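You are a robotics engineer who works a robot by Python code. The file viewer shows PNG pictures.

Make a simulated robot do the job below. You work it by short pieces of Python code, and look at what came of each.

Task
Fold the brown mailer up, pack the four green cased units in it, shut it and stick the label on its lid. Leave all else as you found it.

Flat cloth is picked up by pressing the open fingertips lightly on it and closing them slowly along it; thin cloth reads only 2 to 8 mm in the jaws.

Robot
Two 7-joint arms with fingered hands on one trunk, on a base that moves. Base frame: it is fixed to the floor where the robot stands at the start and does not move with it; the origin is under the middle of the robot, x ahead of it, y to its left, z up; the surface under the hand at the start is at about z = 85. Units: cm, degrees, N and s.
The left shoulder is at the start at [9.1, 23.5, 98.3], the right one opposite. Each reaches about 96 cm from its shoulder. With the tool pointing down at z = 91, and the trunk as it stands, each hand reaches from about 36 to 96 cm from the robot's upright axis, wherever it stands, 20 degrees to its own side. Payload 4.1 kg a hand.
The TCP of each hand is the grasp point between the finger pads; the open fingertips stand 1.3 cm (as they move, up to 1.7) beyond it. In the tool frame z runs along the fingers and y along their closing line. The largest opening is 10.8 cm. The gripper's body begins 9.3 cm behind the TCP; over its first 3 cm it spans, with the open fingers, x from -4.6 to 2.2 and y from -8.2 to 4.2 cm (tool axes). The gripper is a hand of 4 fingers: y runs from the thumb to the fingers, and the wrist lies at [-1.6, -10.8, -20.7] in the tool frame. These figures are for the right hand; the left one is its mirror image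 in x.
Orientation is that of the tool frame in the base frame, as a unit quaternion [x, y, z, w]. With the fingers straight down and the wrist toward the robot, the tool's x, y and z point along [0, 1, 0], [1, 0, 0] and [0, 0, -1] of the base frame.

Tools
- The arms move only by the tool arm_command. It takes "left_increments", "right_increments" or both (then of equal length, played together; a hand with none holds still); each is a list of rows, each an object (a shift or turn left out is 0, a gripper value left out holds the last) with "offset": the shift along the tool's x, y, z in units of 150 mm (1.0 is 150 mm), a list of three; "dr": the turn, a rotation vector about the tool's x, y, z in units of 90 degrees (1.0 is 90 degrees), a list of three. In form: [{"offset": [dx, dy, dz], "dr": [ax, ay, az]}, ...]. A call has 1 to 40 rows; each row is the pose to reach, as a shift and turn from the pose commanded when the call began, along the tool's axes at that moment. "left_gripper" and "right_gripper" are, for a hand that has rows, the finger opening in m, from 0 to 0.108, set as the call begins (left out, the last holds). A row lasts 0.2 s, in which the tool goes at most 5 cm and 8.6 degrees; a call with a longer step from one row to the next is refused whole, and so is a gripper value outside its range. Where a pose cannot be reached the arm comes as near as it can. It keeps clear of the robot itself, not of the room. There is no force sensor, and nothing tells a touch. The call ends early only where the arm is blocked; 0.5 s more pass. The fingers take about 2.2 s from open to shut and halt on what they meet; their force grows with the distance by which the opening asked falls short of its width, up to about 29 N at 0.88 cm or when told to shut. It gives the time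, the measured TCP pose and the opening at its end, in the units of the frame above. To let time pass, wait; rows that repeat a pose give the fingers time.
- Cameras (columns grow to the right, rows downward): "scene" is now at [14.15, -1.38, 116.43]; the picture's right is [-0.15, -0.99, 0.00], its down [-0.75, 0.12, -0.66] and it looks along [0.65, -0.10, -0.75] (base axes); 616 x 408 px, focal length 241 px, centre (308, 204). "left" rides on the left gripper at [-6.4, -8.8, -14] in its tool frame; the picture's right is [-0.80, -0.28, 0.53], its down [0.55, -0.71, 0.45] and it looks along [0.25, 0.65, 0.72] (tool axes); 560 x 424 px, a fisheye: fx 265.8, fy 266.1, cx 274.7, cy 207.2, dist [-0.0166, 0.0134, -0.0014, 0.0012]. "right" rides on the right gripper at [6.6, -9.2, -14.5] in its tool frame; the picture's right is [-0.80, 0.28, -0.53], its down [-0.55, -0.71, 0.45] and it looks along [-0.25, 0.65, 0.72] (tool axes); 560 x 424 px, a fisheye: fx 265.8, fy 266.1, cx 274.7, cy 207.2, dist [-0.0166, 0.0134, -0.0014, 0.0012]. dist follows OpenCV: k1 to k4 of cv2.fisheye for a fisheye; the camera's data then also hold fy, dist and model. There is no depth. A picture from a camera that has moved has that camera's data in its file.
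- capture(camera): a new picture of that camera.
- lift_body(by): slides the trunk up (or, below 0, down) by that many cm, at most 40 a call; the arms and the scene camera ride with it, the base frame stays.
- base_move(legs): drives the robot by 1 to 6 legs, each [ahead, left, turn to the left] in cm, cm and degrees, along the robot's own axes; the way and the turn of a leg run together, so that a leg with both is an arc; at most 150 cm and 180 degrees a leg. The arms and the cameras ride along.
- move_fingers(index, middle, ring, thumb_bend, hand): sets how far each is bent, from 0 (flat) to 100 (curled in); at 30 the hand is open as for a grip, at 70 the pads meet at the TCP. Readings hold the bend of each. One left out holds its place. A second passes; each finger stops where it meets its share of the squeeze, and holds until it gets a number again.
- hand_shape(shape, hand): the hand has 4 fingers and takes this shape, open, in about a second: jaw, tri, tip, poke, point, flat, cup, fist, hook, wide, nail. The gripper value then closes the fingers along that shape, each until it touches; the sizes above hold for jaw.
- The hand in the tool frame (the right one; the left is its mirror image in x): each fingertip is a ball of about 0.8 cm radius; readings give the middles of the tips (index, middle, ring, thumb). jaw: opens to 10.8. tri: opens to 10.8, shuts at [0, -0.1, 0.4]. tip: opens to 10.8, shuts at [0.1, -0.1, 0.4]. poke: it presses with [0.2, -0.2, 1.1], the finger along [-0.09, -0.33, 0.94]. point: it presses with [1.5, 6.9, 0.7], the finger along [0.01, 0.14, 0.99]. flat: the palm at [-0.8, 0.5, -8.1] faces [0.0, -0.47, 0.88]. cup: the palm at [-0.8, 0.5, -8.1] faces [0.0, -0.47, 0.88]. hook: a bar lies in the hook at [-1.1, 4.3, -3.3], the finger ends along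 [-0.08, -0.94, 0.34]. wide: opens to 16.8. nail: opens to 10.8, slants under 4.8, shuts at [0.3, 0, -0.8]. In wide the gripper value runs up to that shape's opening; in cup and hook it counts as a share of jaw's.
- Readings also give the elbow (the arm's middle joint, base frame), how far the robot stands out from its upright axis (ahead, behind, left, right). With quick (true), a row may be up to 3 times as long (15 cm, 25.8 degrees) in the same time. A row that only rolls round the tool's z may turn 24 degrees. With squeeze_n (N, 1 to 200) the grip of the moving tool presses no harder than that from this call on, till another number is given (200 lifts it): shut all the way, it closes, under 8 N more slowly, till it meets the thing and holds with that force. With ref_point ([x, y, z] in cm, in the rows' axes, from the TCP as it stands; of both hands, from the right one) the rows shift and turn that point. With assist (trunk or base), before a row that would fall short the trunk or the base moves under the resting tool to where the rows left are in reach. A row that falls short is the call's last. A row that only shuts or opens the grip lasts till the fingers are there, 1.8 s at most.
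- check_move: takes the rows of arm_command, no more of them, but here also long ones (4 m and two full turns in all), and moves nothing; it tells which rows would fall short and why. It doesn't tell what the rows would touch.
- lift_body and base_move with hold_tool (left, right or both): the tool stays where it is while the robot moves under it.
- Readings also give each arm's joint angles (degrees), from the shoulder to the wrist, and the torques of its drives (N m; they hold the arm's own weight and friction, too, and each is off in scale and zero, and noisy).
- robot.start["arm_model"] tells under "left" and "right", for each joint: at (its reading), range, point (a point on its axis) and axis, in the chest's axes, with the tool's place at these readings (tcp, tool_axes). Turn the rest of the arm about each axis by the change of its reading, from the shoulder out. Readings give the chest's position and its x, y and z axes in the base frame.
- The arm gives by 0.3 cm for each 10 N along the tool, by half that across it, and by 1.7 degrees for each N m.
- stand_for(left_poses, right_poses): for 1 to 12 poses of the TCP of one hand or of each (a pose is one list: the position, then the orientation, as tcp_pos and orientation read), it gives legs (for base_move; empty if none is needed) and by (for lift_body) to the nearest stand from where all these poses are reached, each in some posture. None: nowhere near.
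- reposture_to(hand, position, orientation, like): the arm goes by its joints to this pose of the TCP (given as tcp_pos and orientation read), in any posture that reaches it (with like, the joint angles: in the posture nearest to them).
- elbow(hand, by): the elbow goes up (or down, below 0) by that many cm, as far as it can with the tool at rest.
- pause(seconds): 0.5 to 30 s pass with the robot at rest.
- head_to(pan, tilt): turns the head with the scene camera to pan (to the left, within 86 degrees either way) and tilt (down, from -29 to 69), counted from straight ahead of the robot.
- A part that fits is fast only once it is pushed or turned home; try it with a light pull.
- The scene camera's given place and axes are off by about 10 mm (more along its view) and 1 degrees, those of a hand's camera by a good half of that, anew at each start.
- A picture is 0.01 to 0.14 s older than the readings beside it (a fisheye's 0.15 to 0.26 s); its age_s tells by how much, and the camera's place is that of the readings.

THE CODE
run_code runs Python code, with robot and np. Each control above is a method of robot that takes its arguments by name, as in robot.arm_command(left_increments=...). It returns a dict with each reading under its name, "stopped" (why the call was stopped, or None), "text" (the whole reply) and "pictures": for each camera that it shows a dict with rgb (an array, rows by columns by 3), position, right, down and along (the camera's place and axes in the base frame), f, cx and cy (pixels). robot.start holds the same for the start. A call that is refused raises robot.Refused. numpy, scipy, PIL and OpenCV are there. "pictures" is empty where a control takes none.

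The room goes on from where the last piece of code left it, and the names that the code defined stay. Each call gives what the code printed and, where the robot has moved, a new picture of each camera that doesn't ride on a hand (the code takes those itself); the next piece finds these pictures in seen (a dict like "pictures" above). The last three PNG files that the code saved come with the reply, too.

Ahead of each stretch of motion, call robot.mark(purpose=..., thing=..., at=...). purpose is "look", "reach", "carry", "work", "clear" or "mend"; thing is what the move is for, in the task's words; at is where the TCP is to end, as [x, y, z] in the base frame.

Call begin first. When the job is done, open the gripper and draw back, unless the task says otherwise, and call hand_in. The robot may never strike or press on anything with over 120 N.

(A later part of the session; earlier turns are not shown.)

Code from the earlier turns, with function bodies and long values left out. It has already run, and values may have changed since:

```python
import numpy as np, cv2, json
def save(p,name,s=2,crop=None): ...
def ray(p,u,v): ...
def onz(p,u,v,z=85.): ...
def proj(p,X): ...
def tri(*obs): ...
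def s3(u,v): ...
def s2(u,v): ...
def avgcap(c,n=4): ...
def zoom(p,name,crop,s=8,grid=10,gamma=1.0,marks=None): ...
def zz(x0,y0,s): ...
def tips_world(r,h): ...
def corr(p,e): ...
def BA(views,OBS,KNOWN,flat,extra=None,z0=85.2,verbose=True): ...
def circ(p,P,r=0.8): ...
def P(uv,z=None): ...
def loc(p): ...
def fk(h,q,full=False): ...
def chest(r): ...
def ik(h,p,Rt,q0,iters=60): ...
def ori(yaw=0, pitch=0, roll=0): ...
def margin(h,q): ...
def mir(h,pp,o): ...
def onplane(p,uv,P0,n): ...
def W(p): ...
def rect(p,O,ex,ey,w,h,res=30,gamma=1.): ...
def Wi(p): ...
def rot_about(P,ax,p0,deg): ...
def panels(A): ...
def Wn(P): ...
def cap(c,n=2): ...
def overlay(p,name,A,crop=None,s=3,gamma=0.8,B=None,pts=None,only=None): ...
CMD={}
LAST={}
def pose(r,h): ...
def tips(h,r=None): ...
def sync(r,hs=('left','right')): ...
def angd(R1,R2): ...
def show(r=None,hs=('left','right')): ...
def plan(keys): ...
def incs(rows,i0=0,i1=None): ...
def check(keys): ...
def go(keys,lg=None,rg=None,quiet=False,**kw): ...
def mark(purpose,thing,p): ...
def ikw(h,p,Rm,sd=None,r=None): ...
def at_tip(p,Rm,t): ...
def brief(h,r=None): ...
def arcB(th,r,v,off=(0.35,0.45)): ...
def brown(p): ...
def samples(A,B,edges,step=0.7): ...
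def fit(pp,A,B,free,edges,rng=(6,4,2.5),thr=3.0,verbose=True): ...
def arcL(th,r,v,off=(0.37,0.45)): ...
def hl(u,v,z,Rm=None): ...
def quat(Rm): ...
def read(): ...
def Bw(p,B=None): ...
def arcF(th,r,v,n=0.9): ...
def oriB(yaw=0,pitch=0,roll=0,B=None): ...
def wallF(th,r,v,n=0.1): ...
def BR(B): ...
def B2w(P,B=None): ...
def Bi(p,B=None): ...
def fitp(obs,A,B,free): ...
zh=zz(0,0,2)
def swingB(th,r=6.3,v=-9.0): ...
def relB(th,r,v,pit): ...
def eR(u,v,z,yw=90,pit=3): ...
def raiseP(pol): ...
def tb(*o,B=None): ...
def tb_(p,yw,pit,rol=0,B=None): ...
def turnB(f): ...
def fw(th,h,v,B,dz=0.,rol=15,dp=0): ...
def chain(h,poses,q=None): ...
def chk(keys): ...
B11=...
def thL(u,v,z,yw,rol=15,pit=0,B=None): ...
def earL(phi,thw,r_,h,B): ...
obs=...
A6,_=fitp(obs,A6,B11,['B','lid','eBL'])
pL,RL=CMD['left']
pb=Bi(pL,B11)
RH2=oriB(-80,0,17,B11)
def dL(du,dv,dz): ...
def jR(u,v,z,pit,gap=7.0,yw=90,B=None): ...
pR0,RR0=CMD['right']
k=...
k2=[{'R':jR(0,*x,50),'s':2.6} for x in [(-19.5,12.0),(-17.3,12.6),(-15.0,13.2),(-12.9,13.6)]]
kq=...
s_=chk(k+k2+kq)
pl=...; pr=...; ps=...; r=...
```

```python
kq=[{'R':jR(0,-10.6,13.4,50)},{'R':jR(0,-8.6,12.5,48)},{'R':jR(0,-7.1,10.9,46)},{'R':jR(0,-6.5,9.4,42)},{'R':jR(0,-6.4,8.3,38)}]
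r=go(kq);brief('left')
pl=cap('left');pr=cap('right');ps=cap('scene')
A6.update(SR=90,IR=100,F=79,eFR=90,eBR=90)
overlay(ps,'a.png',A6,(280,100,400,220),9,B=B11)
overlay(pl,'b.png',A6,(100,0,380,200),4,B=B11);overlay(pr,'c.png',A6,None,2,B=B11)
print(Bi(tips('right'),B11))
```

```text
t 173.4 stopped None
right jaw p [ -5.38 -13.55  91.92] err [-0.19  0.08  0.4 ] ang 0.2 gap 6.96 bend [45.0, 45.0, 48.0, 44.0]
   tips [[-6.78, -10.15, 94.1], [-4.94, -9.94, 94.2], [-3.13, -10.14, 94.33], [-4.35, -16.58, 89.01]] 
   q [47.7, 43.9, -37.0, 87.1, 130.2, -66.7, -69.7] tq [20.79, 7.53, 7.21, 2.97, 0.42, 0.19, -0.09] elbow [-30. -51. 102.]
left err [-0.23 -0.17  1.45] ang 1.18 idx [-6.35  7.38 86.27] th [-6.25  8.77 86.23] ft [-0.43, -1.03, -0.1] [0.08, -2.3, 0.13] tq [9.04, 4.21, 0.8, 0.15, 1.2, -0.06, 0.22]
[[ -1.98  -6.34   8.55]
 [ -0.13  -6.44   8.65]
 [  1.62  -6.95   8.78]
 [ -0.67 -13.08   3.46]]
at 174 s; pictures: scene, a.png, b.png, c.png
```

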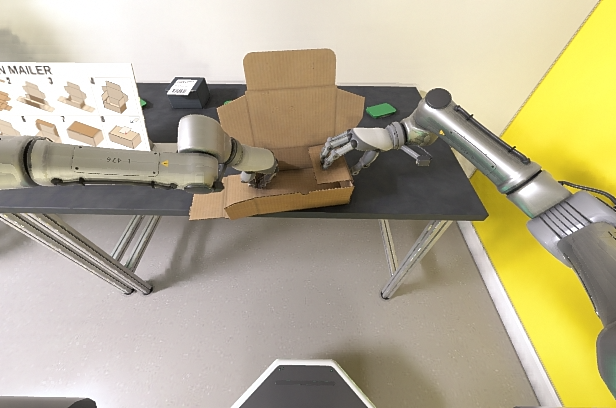

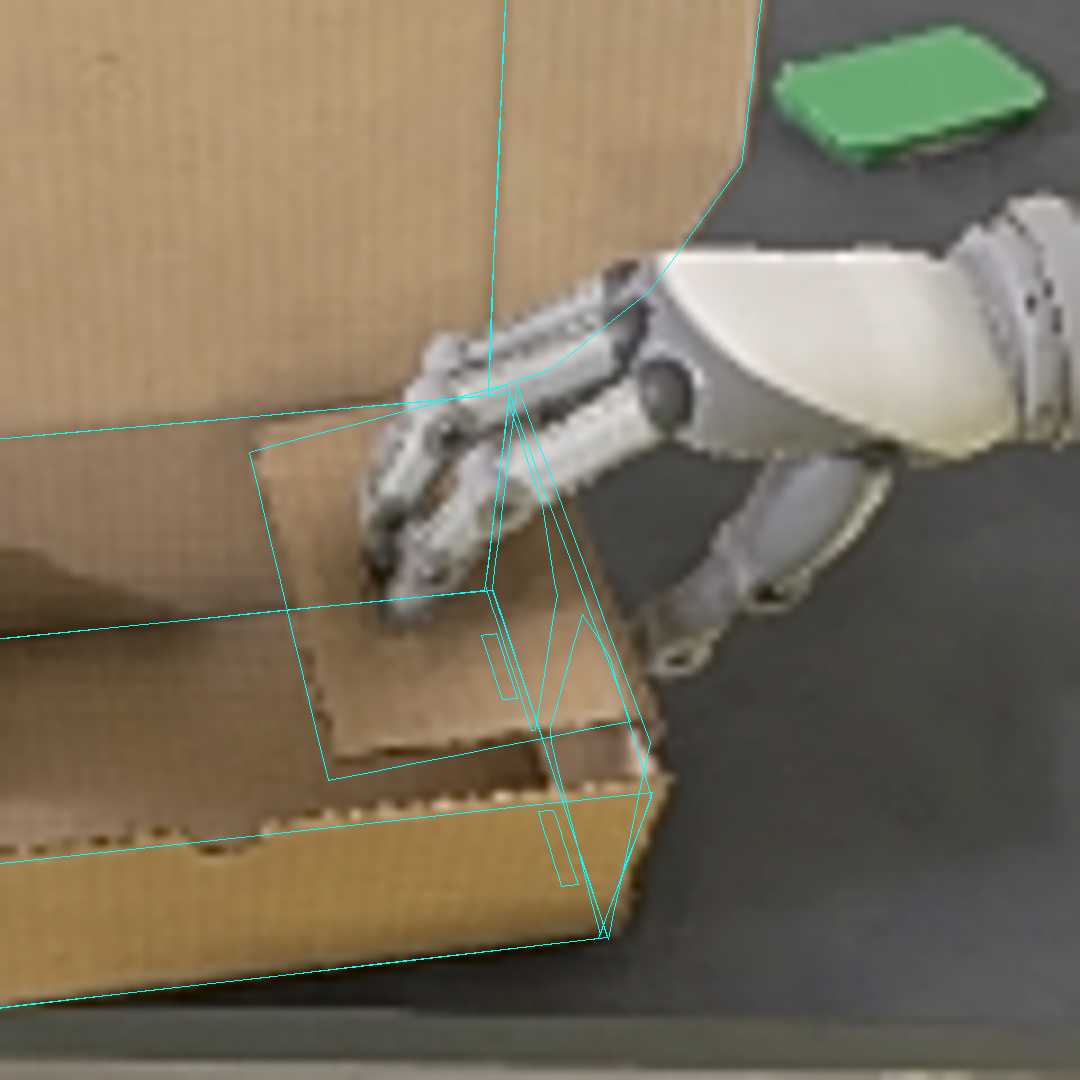

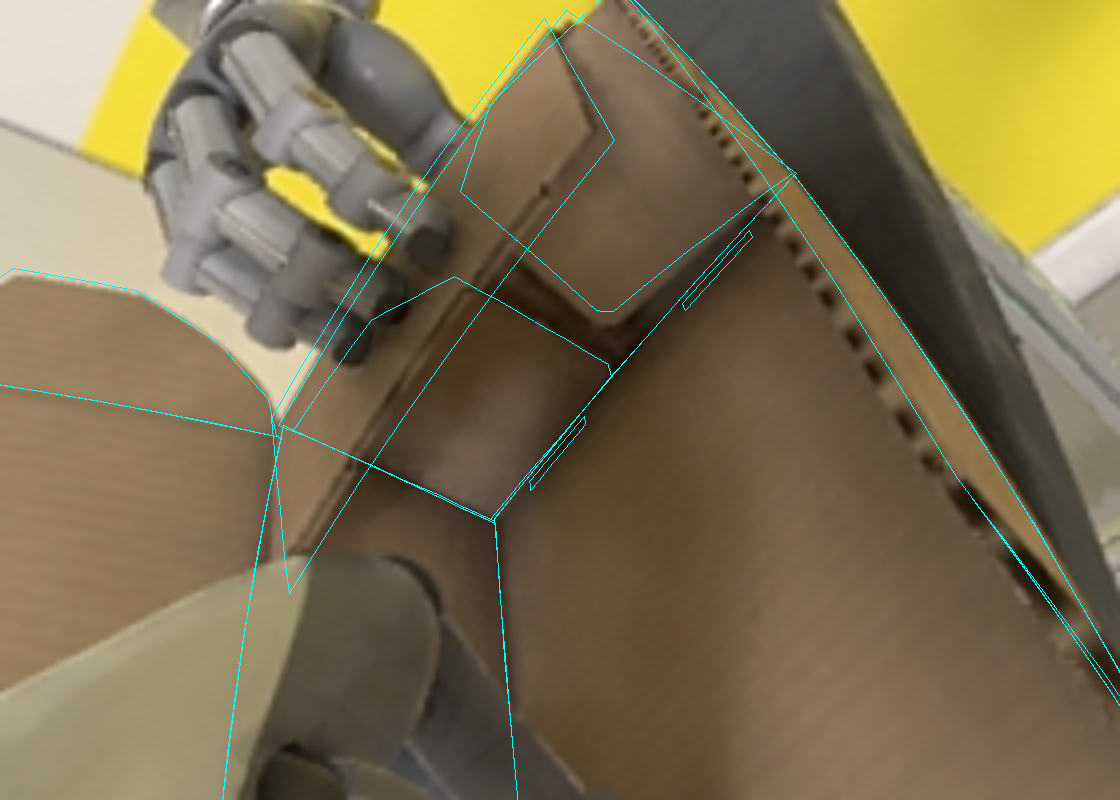

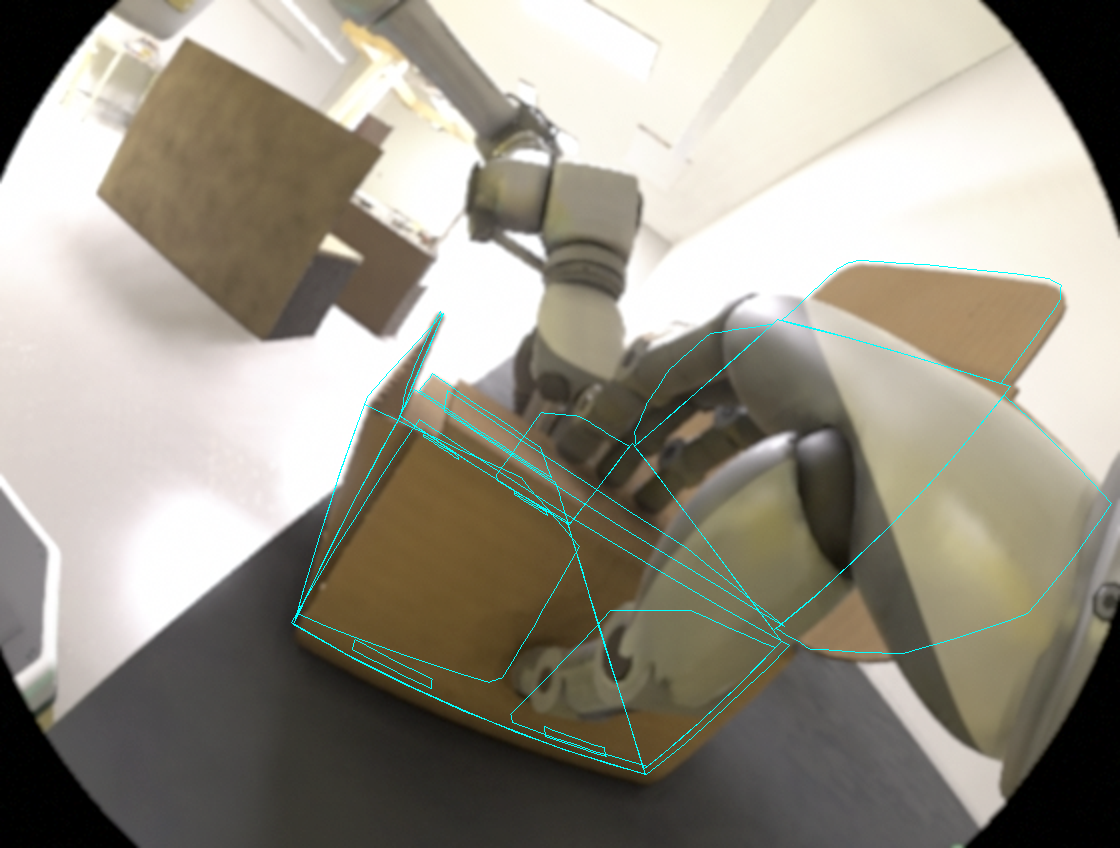

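```python
def pinR(gap,pit,tv=-13.05,tz=3.7,u=0.,B=None):
    d=gap+1.6;a=np.radians(pit)
    return jR(u,tv+d*np.cos(a),tz+d*np.sin(a),pit,gap,B=B)
kq=[{'R':pinR(g,p,tz=z)} for g,p,z in [(7,38,3.1),(6.8,37,3.1),(6.4,35,3.2),(6.0,32,3.3),(5.6,29,3.4),(5.2,26,3.5),(4.8,22,3.6),(4.4,19,3.7),(4.0,15,3.8)]]
r=go(kq,rg=4.0);brief('left')
pl=cap('left');pr=cap('right');ps=cap('scene')
A6.update(SR=90,IR=140)
overlay(ps,'a.png',A6,(280,100,400,220),9,B=B11)
overlay(pl,'b.png',A6,(100,0,380,200),4,B=B11);overlay(pr,'c.png',A6,None,2,B=B11)
print(Bi(tips('right'),B11))
```

```text
t 175.9 stopped None
right jaw p [ -5.18 -13.83  90.91] err [-0.05  0.2   0.45] ang 0.8 gap 5.05 bend [53.0, 51.0, 51.0, 52.0]
   tips [[-6.65, -10.81, 91.3], [-4.8, -10.35, 91.52], [-2.96, -10.19, 91.83], [-4.32, -16.7, 89.76]] 
   q [58.2, 48.1, -50.8, 95.7, 114.7, -62.9, -54.0] tq [19.42, 9.13, 7.48, -0.03, -0.91, -0.4, -0.17] elbow [-28. -51. 108.]
left err [-0.25 -0.15  1.46] ang 1.05 idx [-6.5   7.37 86.2 ] th [-6.27  8.78 86.23] ft [-0.58, -1.04, -0.06] [0.08, -2.3, 0.13] tq [9.67, 5.56, 0.69, -0.24, 1.33, -0.35, 0.28]
[[ -1.97  -7.02   5.75]
 [ -0.07  -6.87   5.97]
 [  1.77  -7.02   6.28]
 [ -0.66 -13.21   4.21]]
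at 176 s; pictures: scene, a.png, b.png, c.png
```

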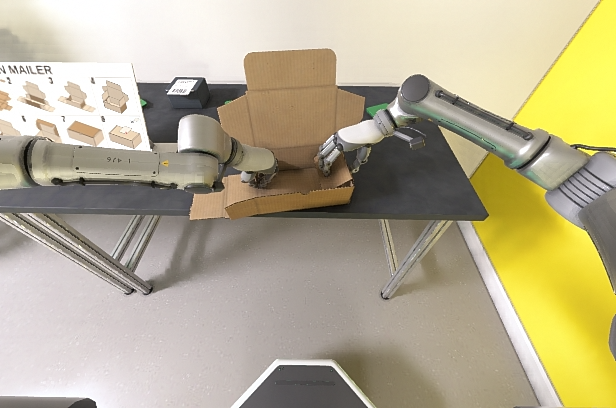

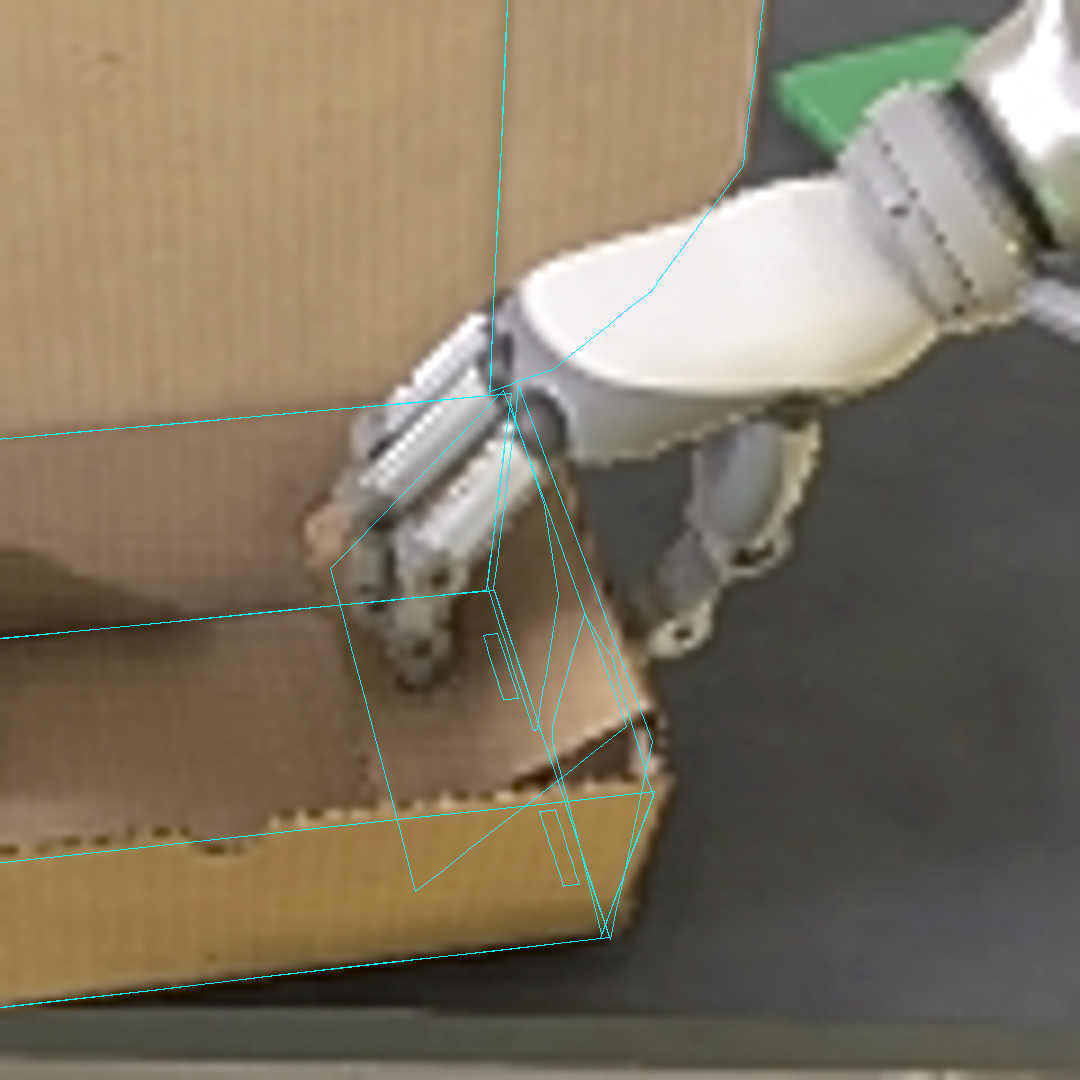

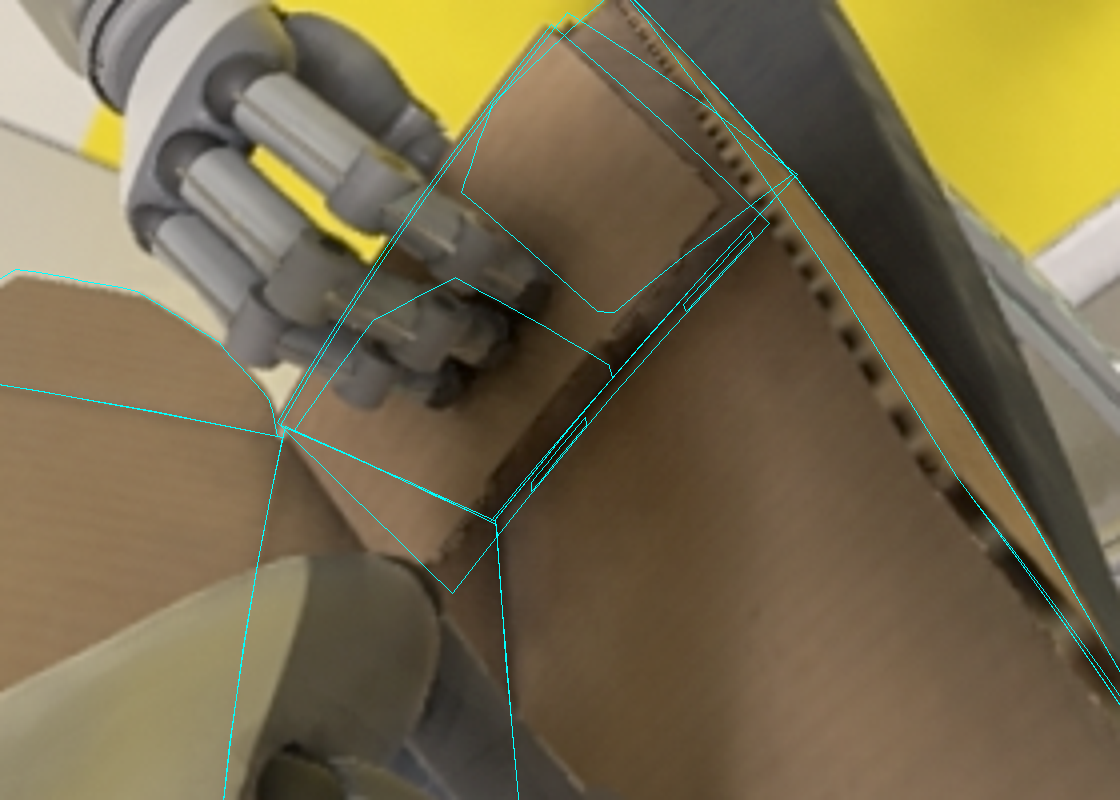

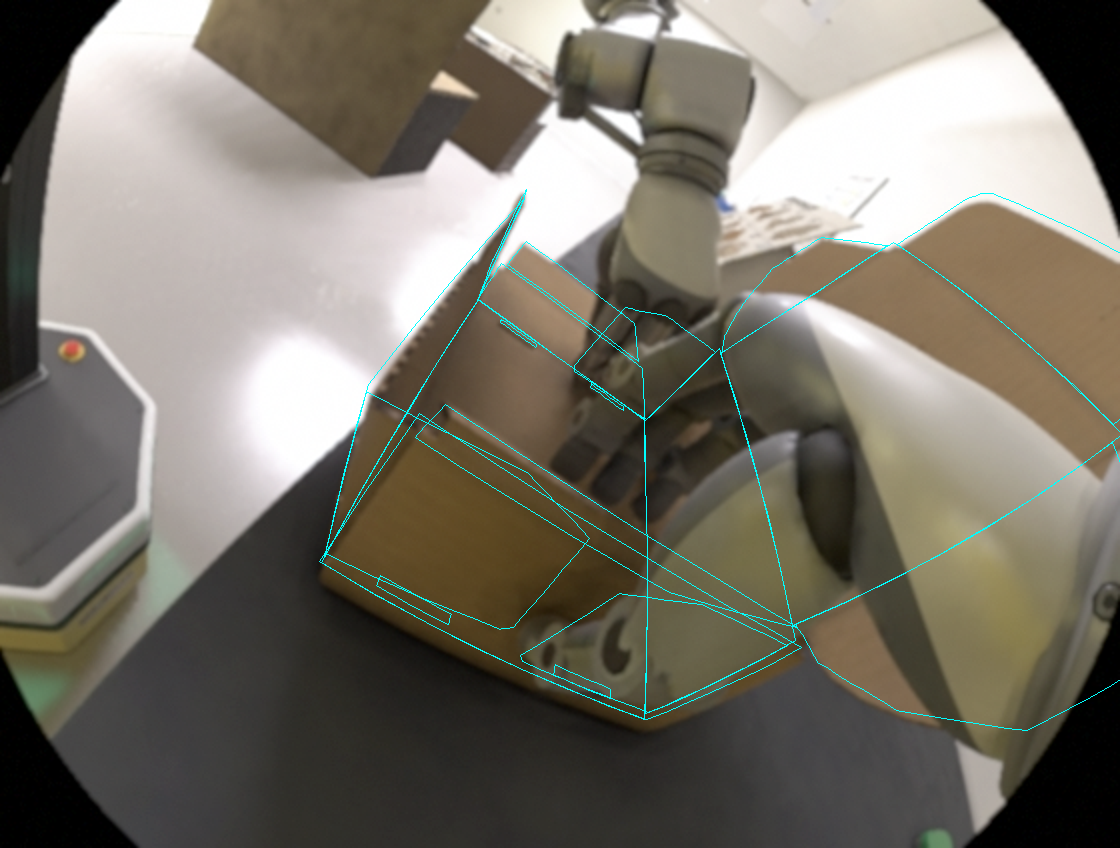

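```python
kq=[{'R':pinR(g,p,tv=-13.15,tz=z)} for g,p,z in [(4.0,14,3.8),(3.9,12,3.8),(3.6,10,3.8),(3.2,8,3.8),(2.8,6,3.7),(2.4,4,3.6),(2.0,2,3.5),(1.6,1,3.4),(1.3,0,3.3),(1.0,0,3.2),(0.9,0,3.1)]]
kq+=[{'R':kq[-1]['R'],'n':3}]
r=go(kq,rg=0);brief('left');print(r['right_fingertips'])
pl=cap('left');pr=cap('right');ps=cap('scene')
A6.update(SR=90,IR=180)
overlay(ps,'a.png',A6,(280,100,400,220),9,B=B11)
overlay(pl,'b.png',None,(140,0,340,160),6,B=B11,gamma=0.6);overlay(pr,'c.png',A6,None,2,B=B11)
print(Bi(tips('right'),B11))
```

```text
t 179.2 stopped None
right jaw p [ -4.99 -14.52  90.86] err [-0.11  0.95  1.81] ang 3.1 gap 5.47 bend [49.0, 47.0, 50.0, 53.0]
   tips [[-6.5, -11.09, 90.68], [-4.77, -10.5, 90.76], [-2.89, -10.62, 91.1], [-4.28, -17.37, 90.44]] 
   q [63.9, 48.4, -57.0, 98.9, 105.3, -65.3, -44.9] tq [3.71, 12.68, -6.55, -5.63, -4.03, -4.78, -0.63] elbow [-26. -51. 111.]
left err [-0.15 -0.12  1.48] ang 0.93 idx [-6.4   7.39 86.21] th [-6.07  8.73 86.28] ft [-0.58, -1.04, -0.06] [0.15, -2.2, 0.11] tq [8.18, 5.82, -0.15, 0.45, 1.58, -0.66, 0.4]
[[0.93, 3.61, 0.35], [-0.87, 3.91, 0.32], [-2.71, 3.5, -0.02], [-0.22, -2.95, 0.27]]
[[ -1.87  -7.32   5.13]
 [ -0.07  -7.02   5.21]
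 [  1.77  -7.46   5.55]
 [ -0.73 -13.88   4.89]]
at 182 s; pictures: scene, a.png, b.png, c.png
```

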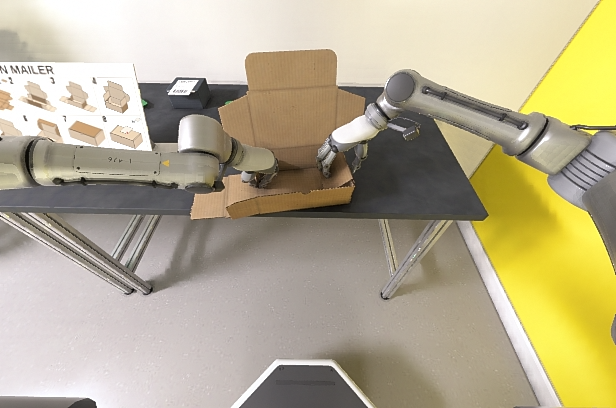

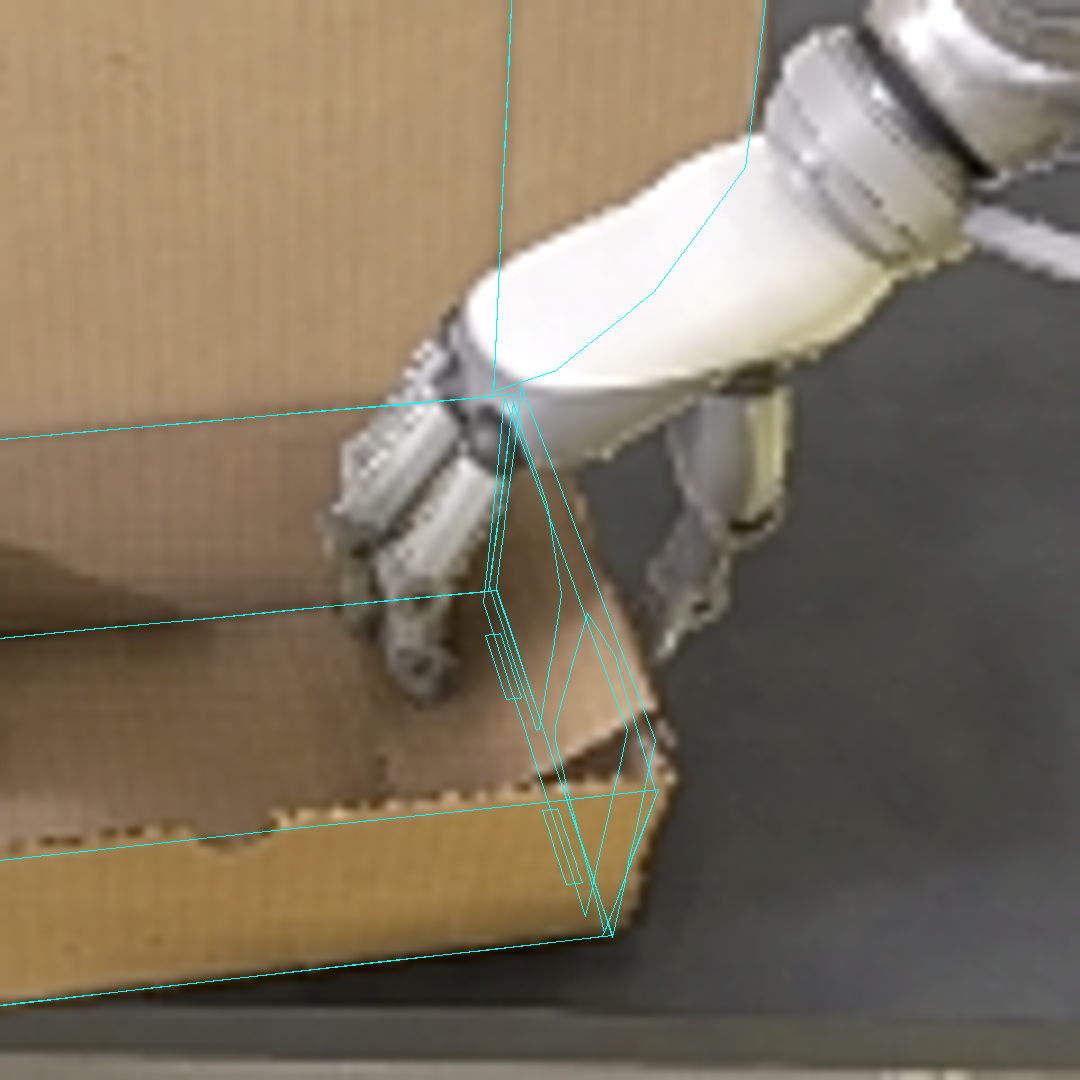

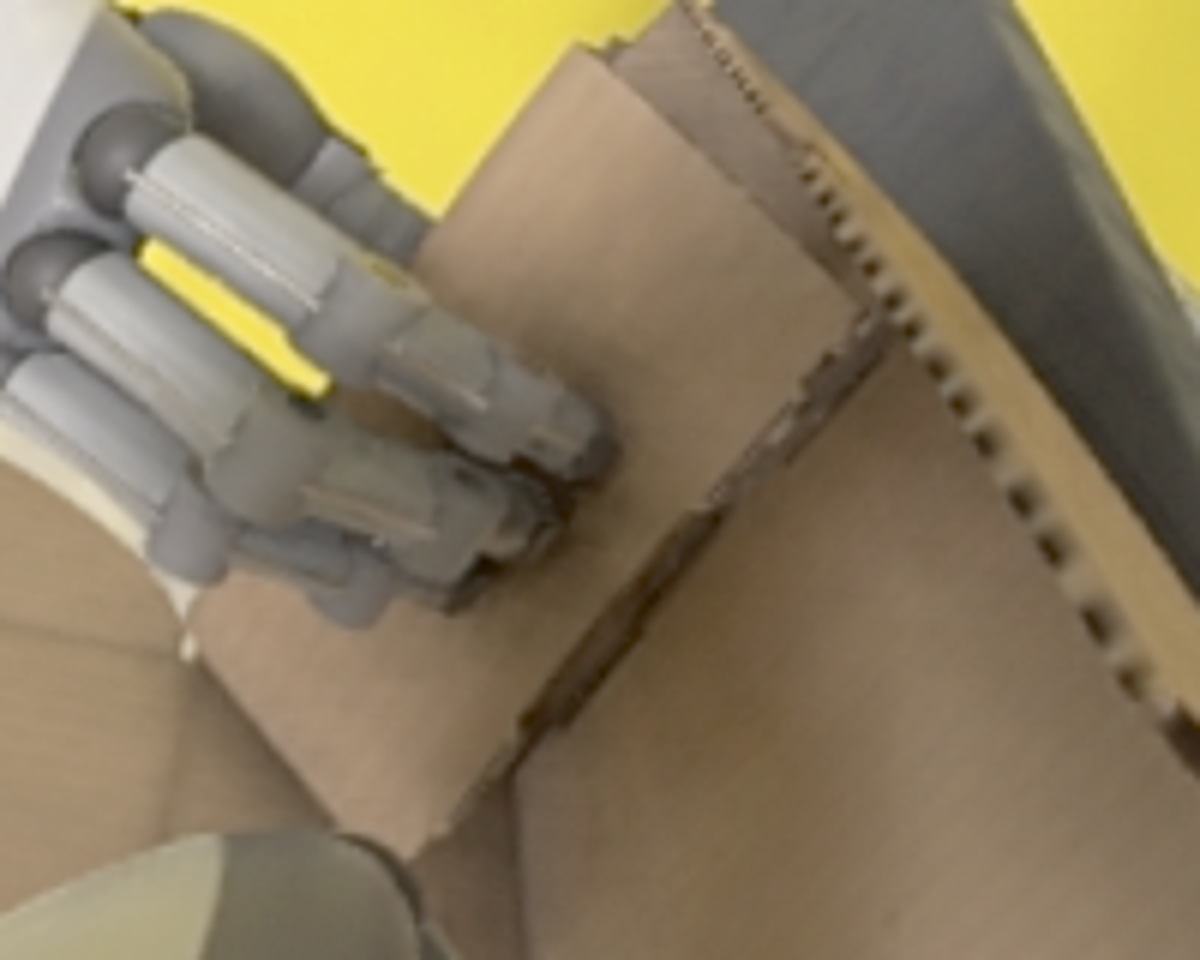

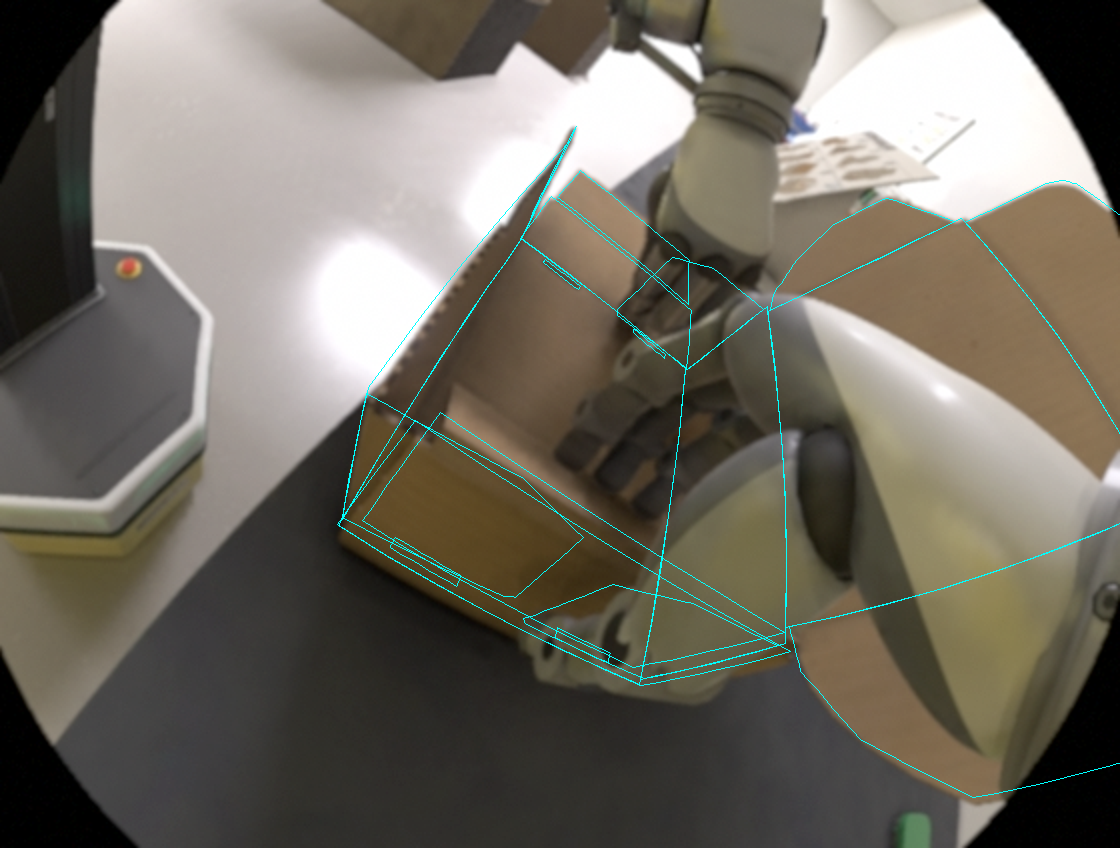

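```python
ps0=cap('scene',4);pl0=cap('left',4);pr0=cap('right',4)
pR0,RR0=CMD['right']
r=go([{'R':(pR0+Bw([0,0.7,1.0],dict(B11,u=0,v=0,z=0)),oriB(90,4,0,B11))}]);print(r['right_fingertips']);print(Bi(tips('right'),B11))
zoom(ps0,'a.png',(325,155,365,210),20,gamma=0.7)
zoom(pl0,'b.png',(215,0,305,70),13,gamma=0.6)
zoom(pr0,'c.png',(160,170,280,290),9,gamma=0.55)
```

```text
t 190.4 stopped None
right jaw p [ -5.12 -14.5   90.93] err [-0.13  0.27  0.88] ang 1.6 gap 5.31 bend [50.0, 48.0, 51.0, 53.0]
   tips [[-6.57, -11.17, 90.86], [-4.72, -10.59, 90.85], [-2.89, -10.71, 91.3], [-4.33, -17.39, 90.29]] 
   q [62.6, 48.6, -55.6, 98.8, 106.9, -64.5, -45.9] tq [14.83, 10.66, 3.04, -2.37, -2.12, -2.12, -0.3] elbow [-26. -51. 110.]
[[0.89, 3.5, 0.4], [-1.02, 3.77, 0.45], [-2.81, 3.4, -0.02], [-0.31, -3.02, 0.36]]
[[ -1.95  -7.38   5.31]
 [ -0.03  -7.12   5.3 ]
 [  1.75  -7.55   5.75]
 [ -0.78 -13.88   4.74]]
at 191 s; pictures: scene, a.png, b.png, c.png
```

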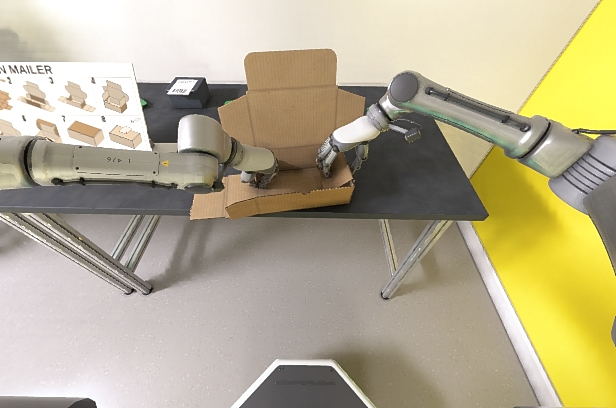

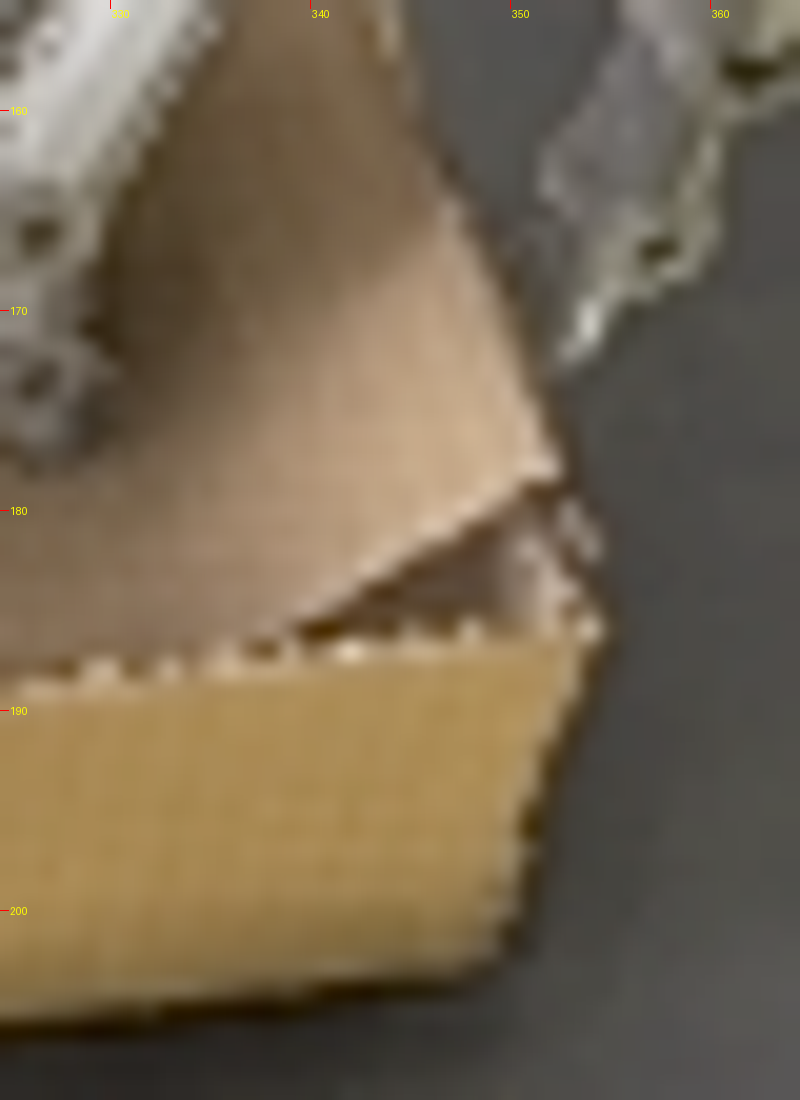

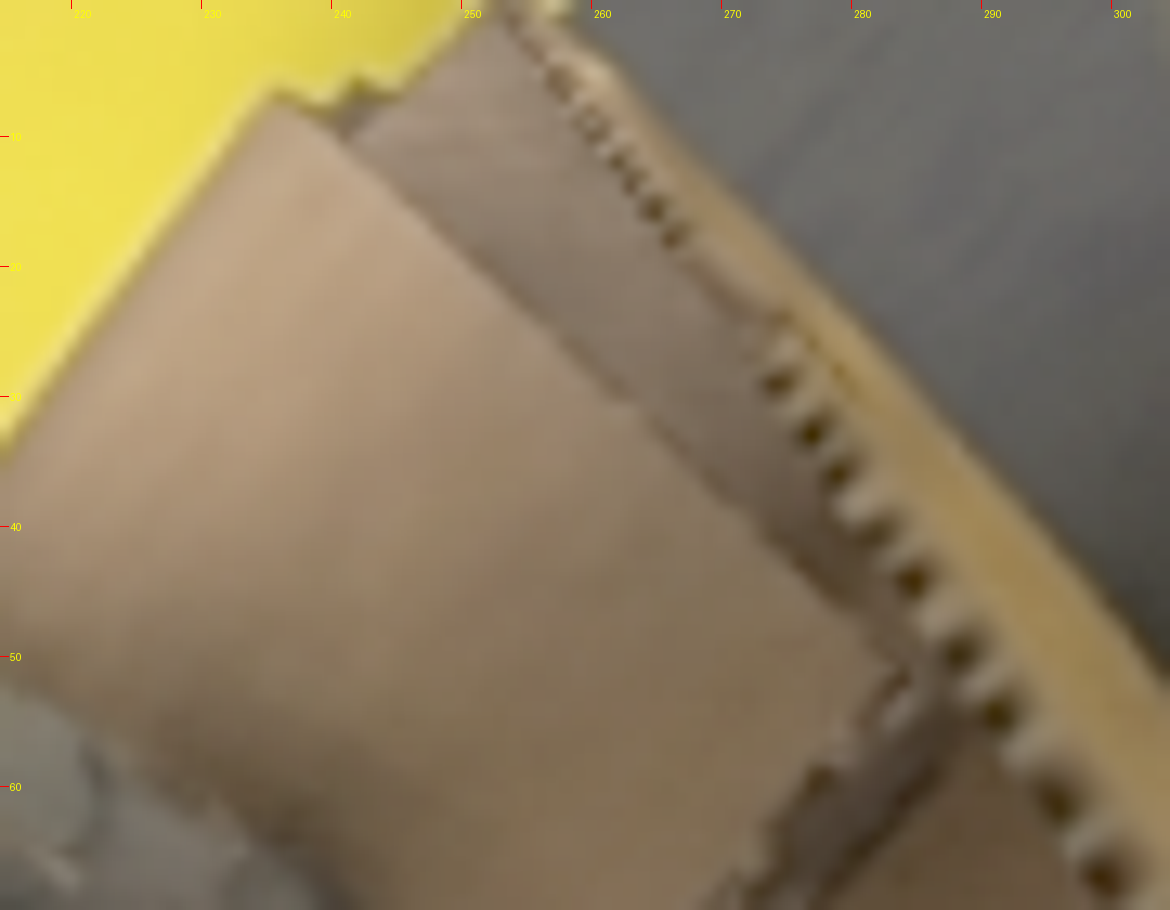

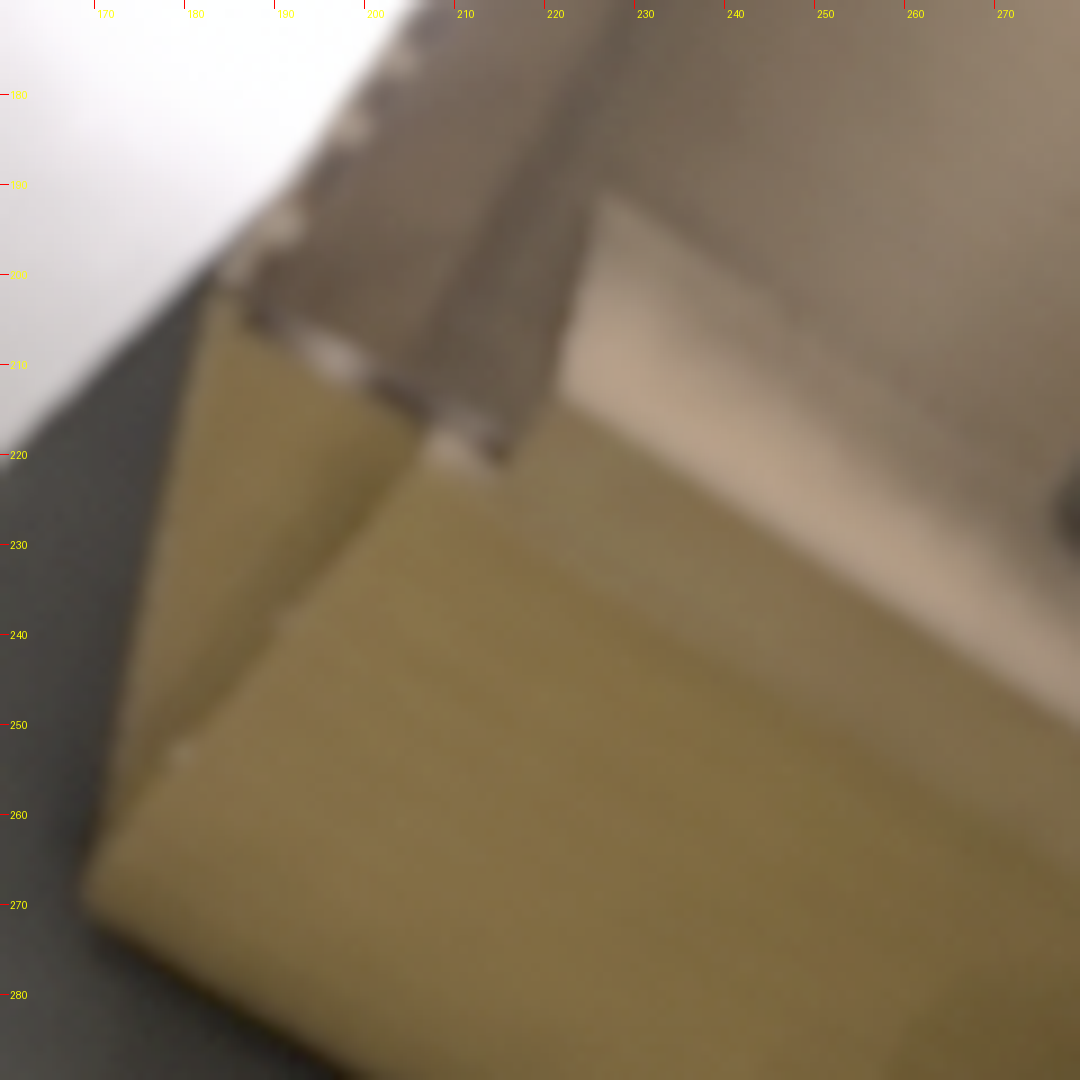

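```python
print('hinge2',tb((ps0,352,178),(pl0,235.5,6.5),(pr0,221,213.5),B=B11),tb((pl0,235.5,6.5),(pr0,221,213.5),B=B11))
print('hinge1',tb((pl0,242,6),(pr0,207,219),B=B11))
print('inner far',tb((pl0,284,52),(pr0,225,191),B=B11))
print('F top',tb((ps0,354.5,186),(pr0,183,201),B=B11))
print('base',tb((ps0,349.5,203),(pr0,168,270),B=B11))
# strip direction from the right camera alone, on the plane u=-7.38
def onu(p,x,y,u,B):
    o,d=ray(p,x,y);o_=Bi(Wi(o),B);d_=Bi(Wi(o+d),B)-o_
    return (o_+d_*(u-o_[0])/d_[0]).round(2)
print(Bi(Wi(pr0['position']),B11),Bi(Wi(pl0['position']),B11))
for u in (-7.38,-7.1): print(onu(pr0,213,224,u,B11),onu(pr0,221,213.5,u,B11),onu(pr0,225,191,u+0.3,B11))
```

```text
hinge2 (array([ -7.1 , -12.04,   8.75]), [0.11, 0.09, 0.08]) (array([ -7.13, -11.95,   8.67]), [0.03, 0.03])
hinge1 (array([ -7.54, -12.29,   8.08]), [0.04, 0.04])
inner far (array([-6.96, -5.7 ,  3.31]), [0.05, 0.05])
F top (array([ -9.09, -12.24,   8.13]), [0.01, 0.01])
base (array([ -7.56, -12.59,  -0.09]), [0.04, 0.04])
[ -8.63 -20.01  19.09] [-10.88  18.15  13.38]
[ -7.38 -13.36   9.53] [ -7.38 -13.12  10.17] [-7.08 -6.3   3.96]
[ -7.1  -11.87   7.39] [ -7.1  -11.58   8.18] [-6.8  -3.83  1.23]
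at 191 s; pictures: none, as the robot has not moved
```

```python
tRg=(-2.8,4.8,0.0)
def rgR(u,v,z,yw,pit=5,rol=0): return at_tip(Bw([u,v,z],B11),oriB(yw,pit,rol,B11),tRg)
k=[{'R':rgR(1.2,-7.1,6.6,86),'n':3},{'R':rgR(-0.8,-7.1,6.8,65)},{'R':rgR(-2.0,-7.1,6.7,48)},{'R':rgR(-1.3,-7.1,6.7,34)},{'R':rgR(-0.7,-7.1,6.7,25)}]
s_=chk(k+[{'R':rgR(-0.7,-8.4,4.2,25)},{'R':rgR(-0.7,-11,3.5,25,5,-12)}]);print(s_)
if s_=='OK':
    mark('mend','front wall of the mailer',k[-1]['R'][0])
    r=go(k,rg=8.0);brief('left');print(r['right_fingertips']);print(Bi(tips('right'),B11))
    pl=cap('left');pr=cap('right');ps=cap('scene')
    A6.update(IR=120)
    overlay(ps,'a.png',A6,(280,100,400,220),9,B=B11)
    overlay(pl,'b.png',A6,(100,0,380,200),4,B=B11);overlay(pr,'c.png',A6,None,2,B=B11)
```

```text
OK
t 196.1 stopped None
right jaw p [-10.97 -11.04  91.9 ] err [-0.06  0.05  0.07] ang 0.3 gap 8.2 bend [40.0, 40.0, 41.0, 39.0]
   tips [[-7.5, -7.56, 91.88], [-6.45, -9.16, 91.97], [-5.41, -10.7, 92.31], [-14.6, -14.09, 91.21]] 
   q [52.2, 47.3, -61.2, 132.2, 34.9, -74.2, 56.9] tq [19.09, 6.75, 9.24, 2.1, -1.2, 0.25, -0.11] elbow [-30. -52. 104.]
left err [-0.2  -0.21  1.46] ang 1.05 idx [-6.45  7.3  86.2 ] th [-6.13  8.64 86.27] ft [-0.58, -1.04, -0.06] [0.15, -2.2, 0.11] tq [8.52, 4.57, 0.34, -0.36, 1.18, -0.16, 0.25]
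[[0.92, 4.81, 0.46], [-0.99, 4.78, 0.36], [-2.85, 4.8, 0.02], [-0.47, -4.76, 0.26]]
[[ -2.27  -3.67   6.33]
 [ -1.5   -5.42   6.42]
 [ -0.73  -7.11   6.76]
 [-10.36  -8.93   5.66]]
at 196 s; pictures: scene, a.png, b.png, c.png
```

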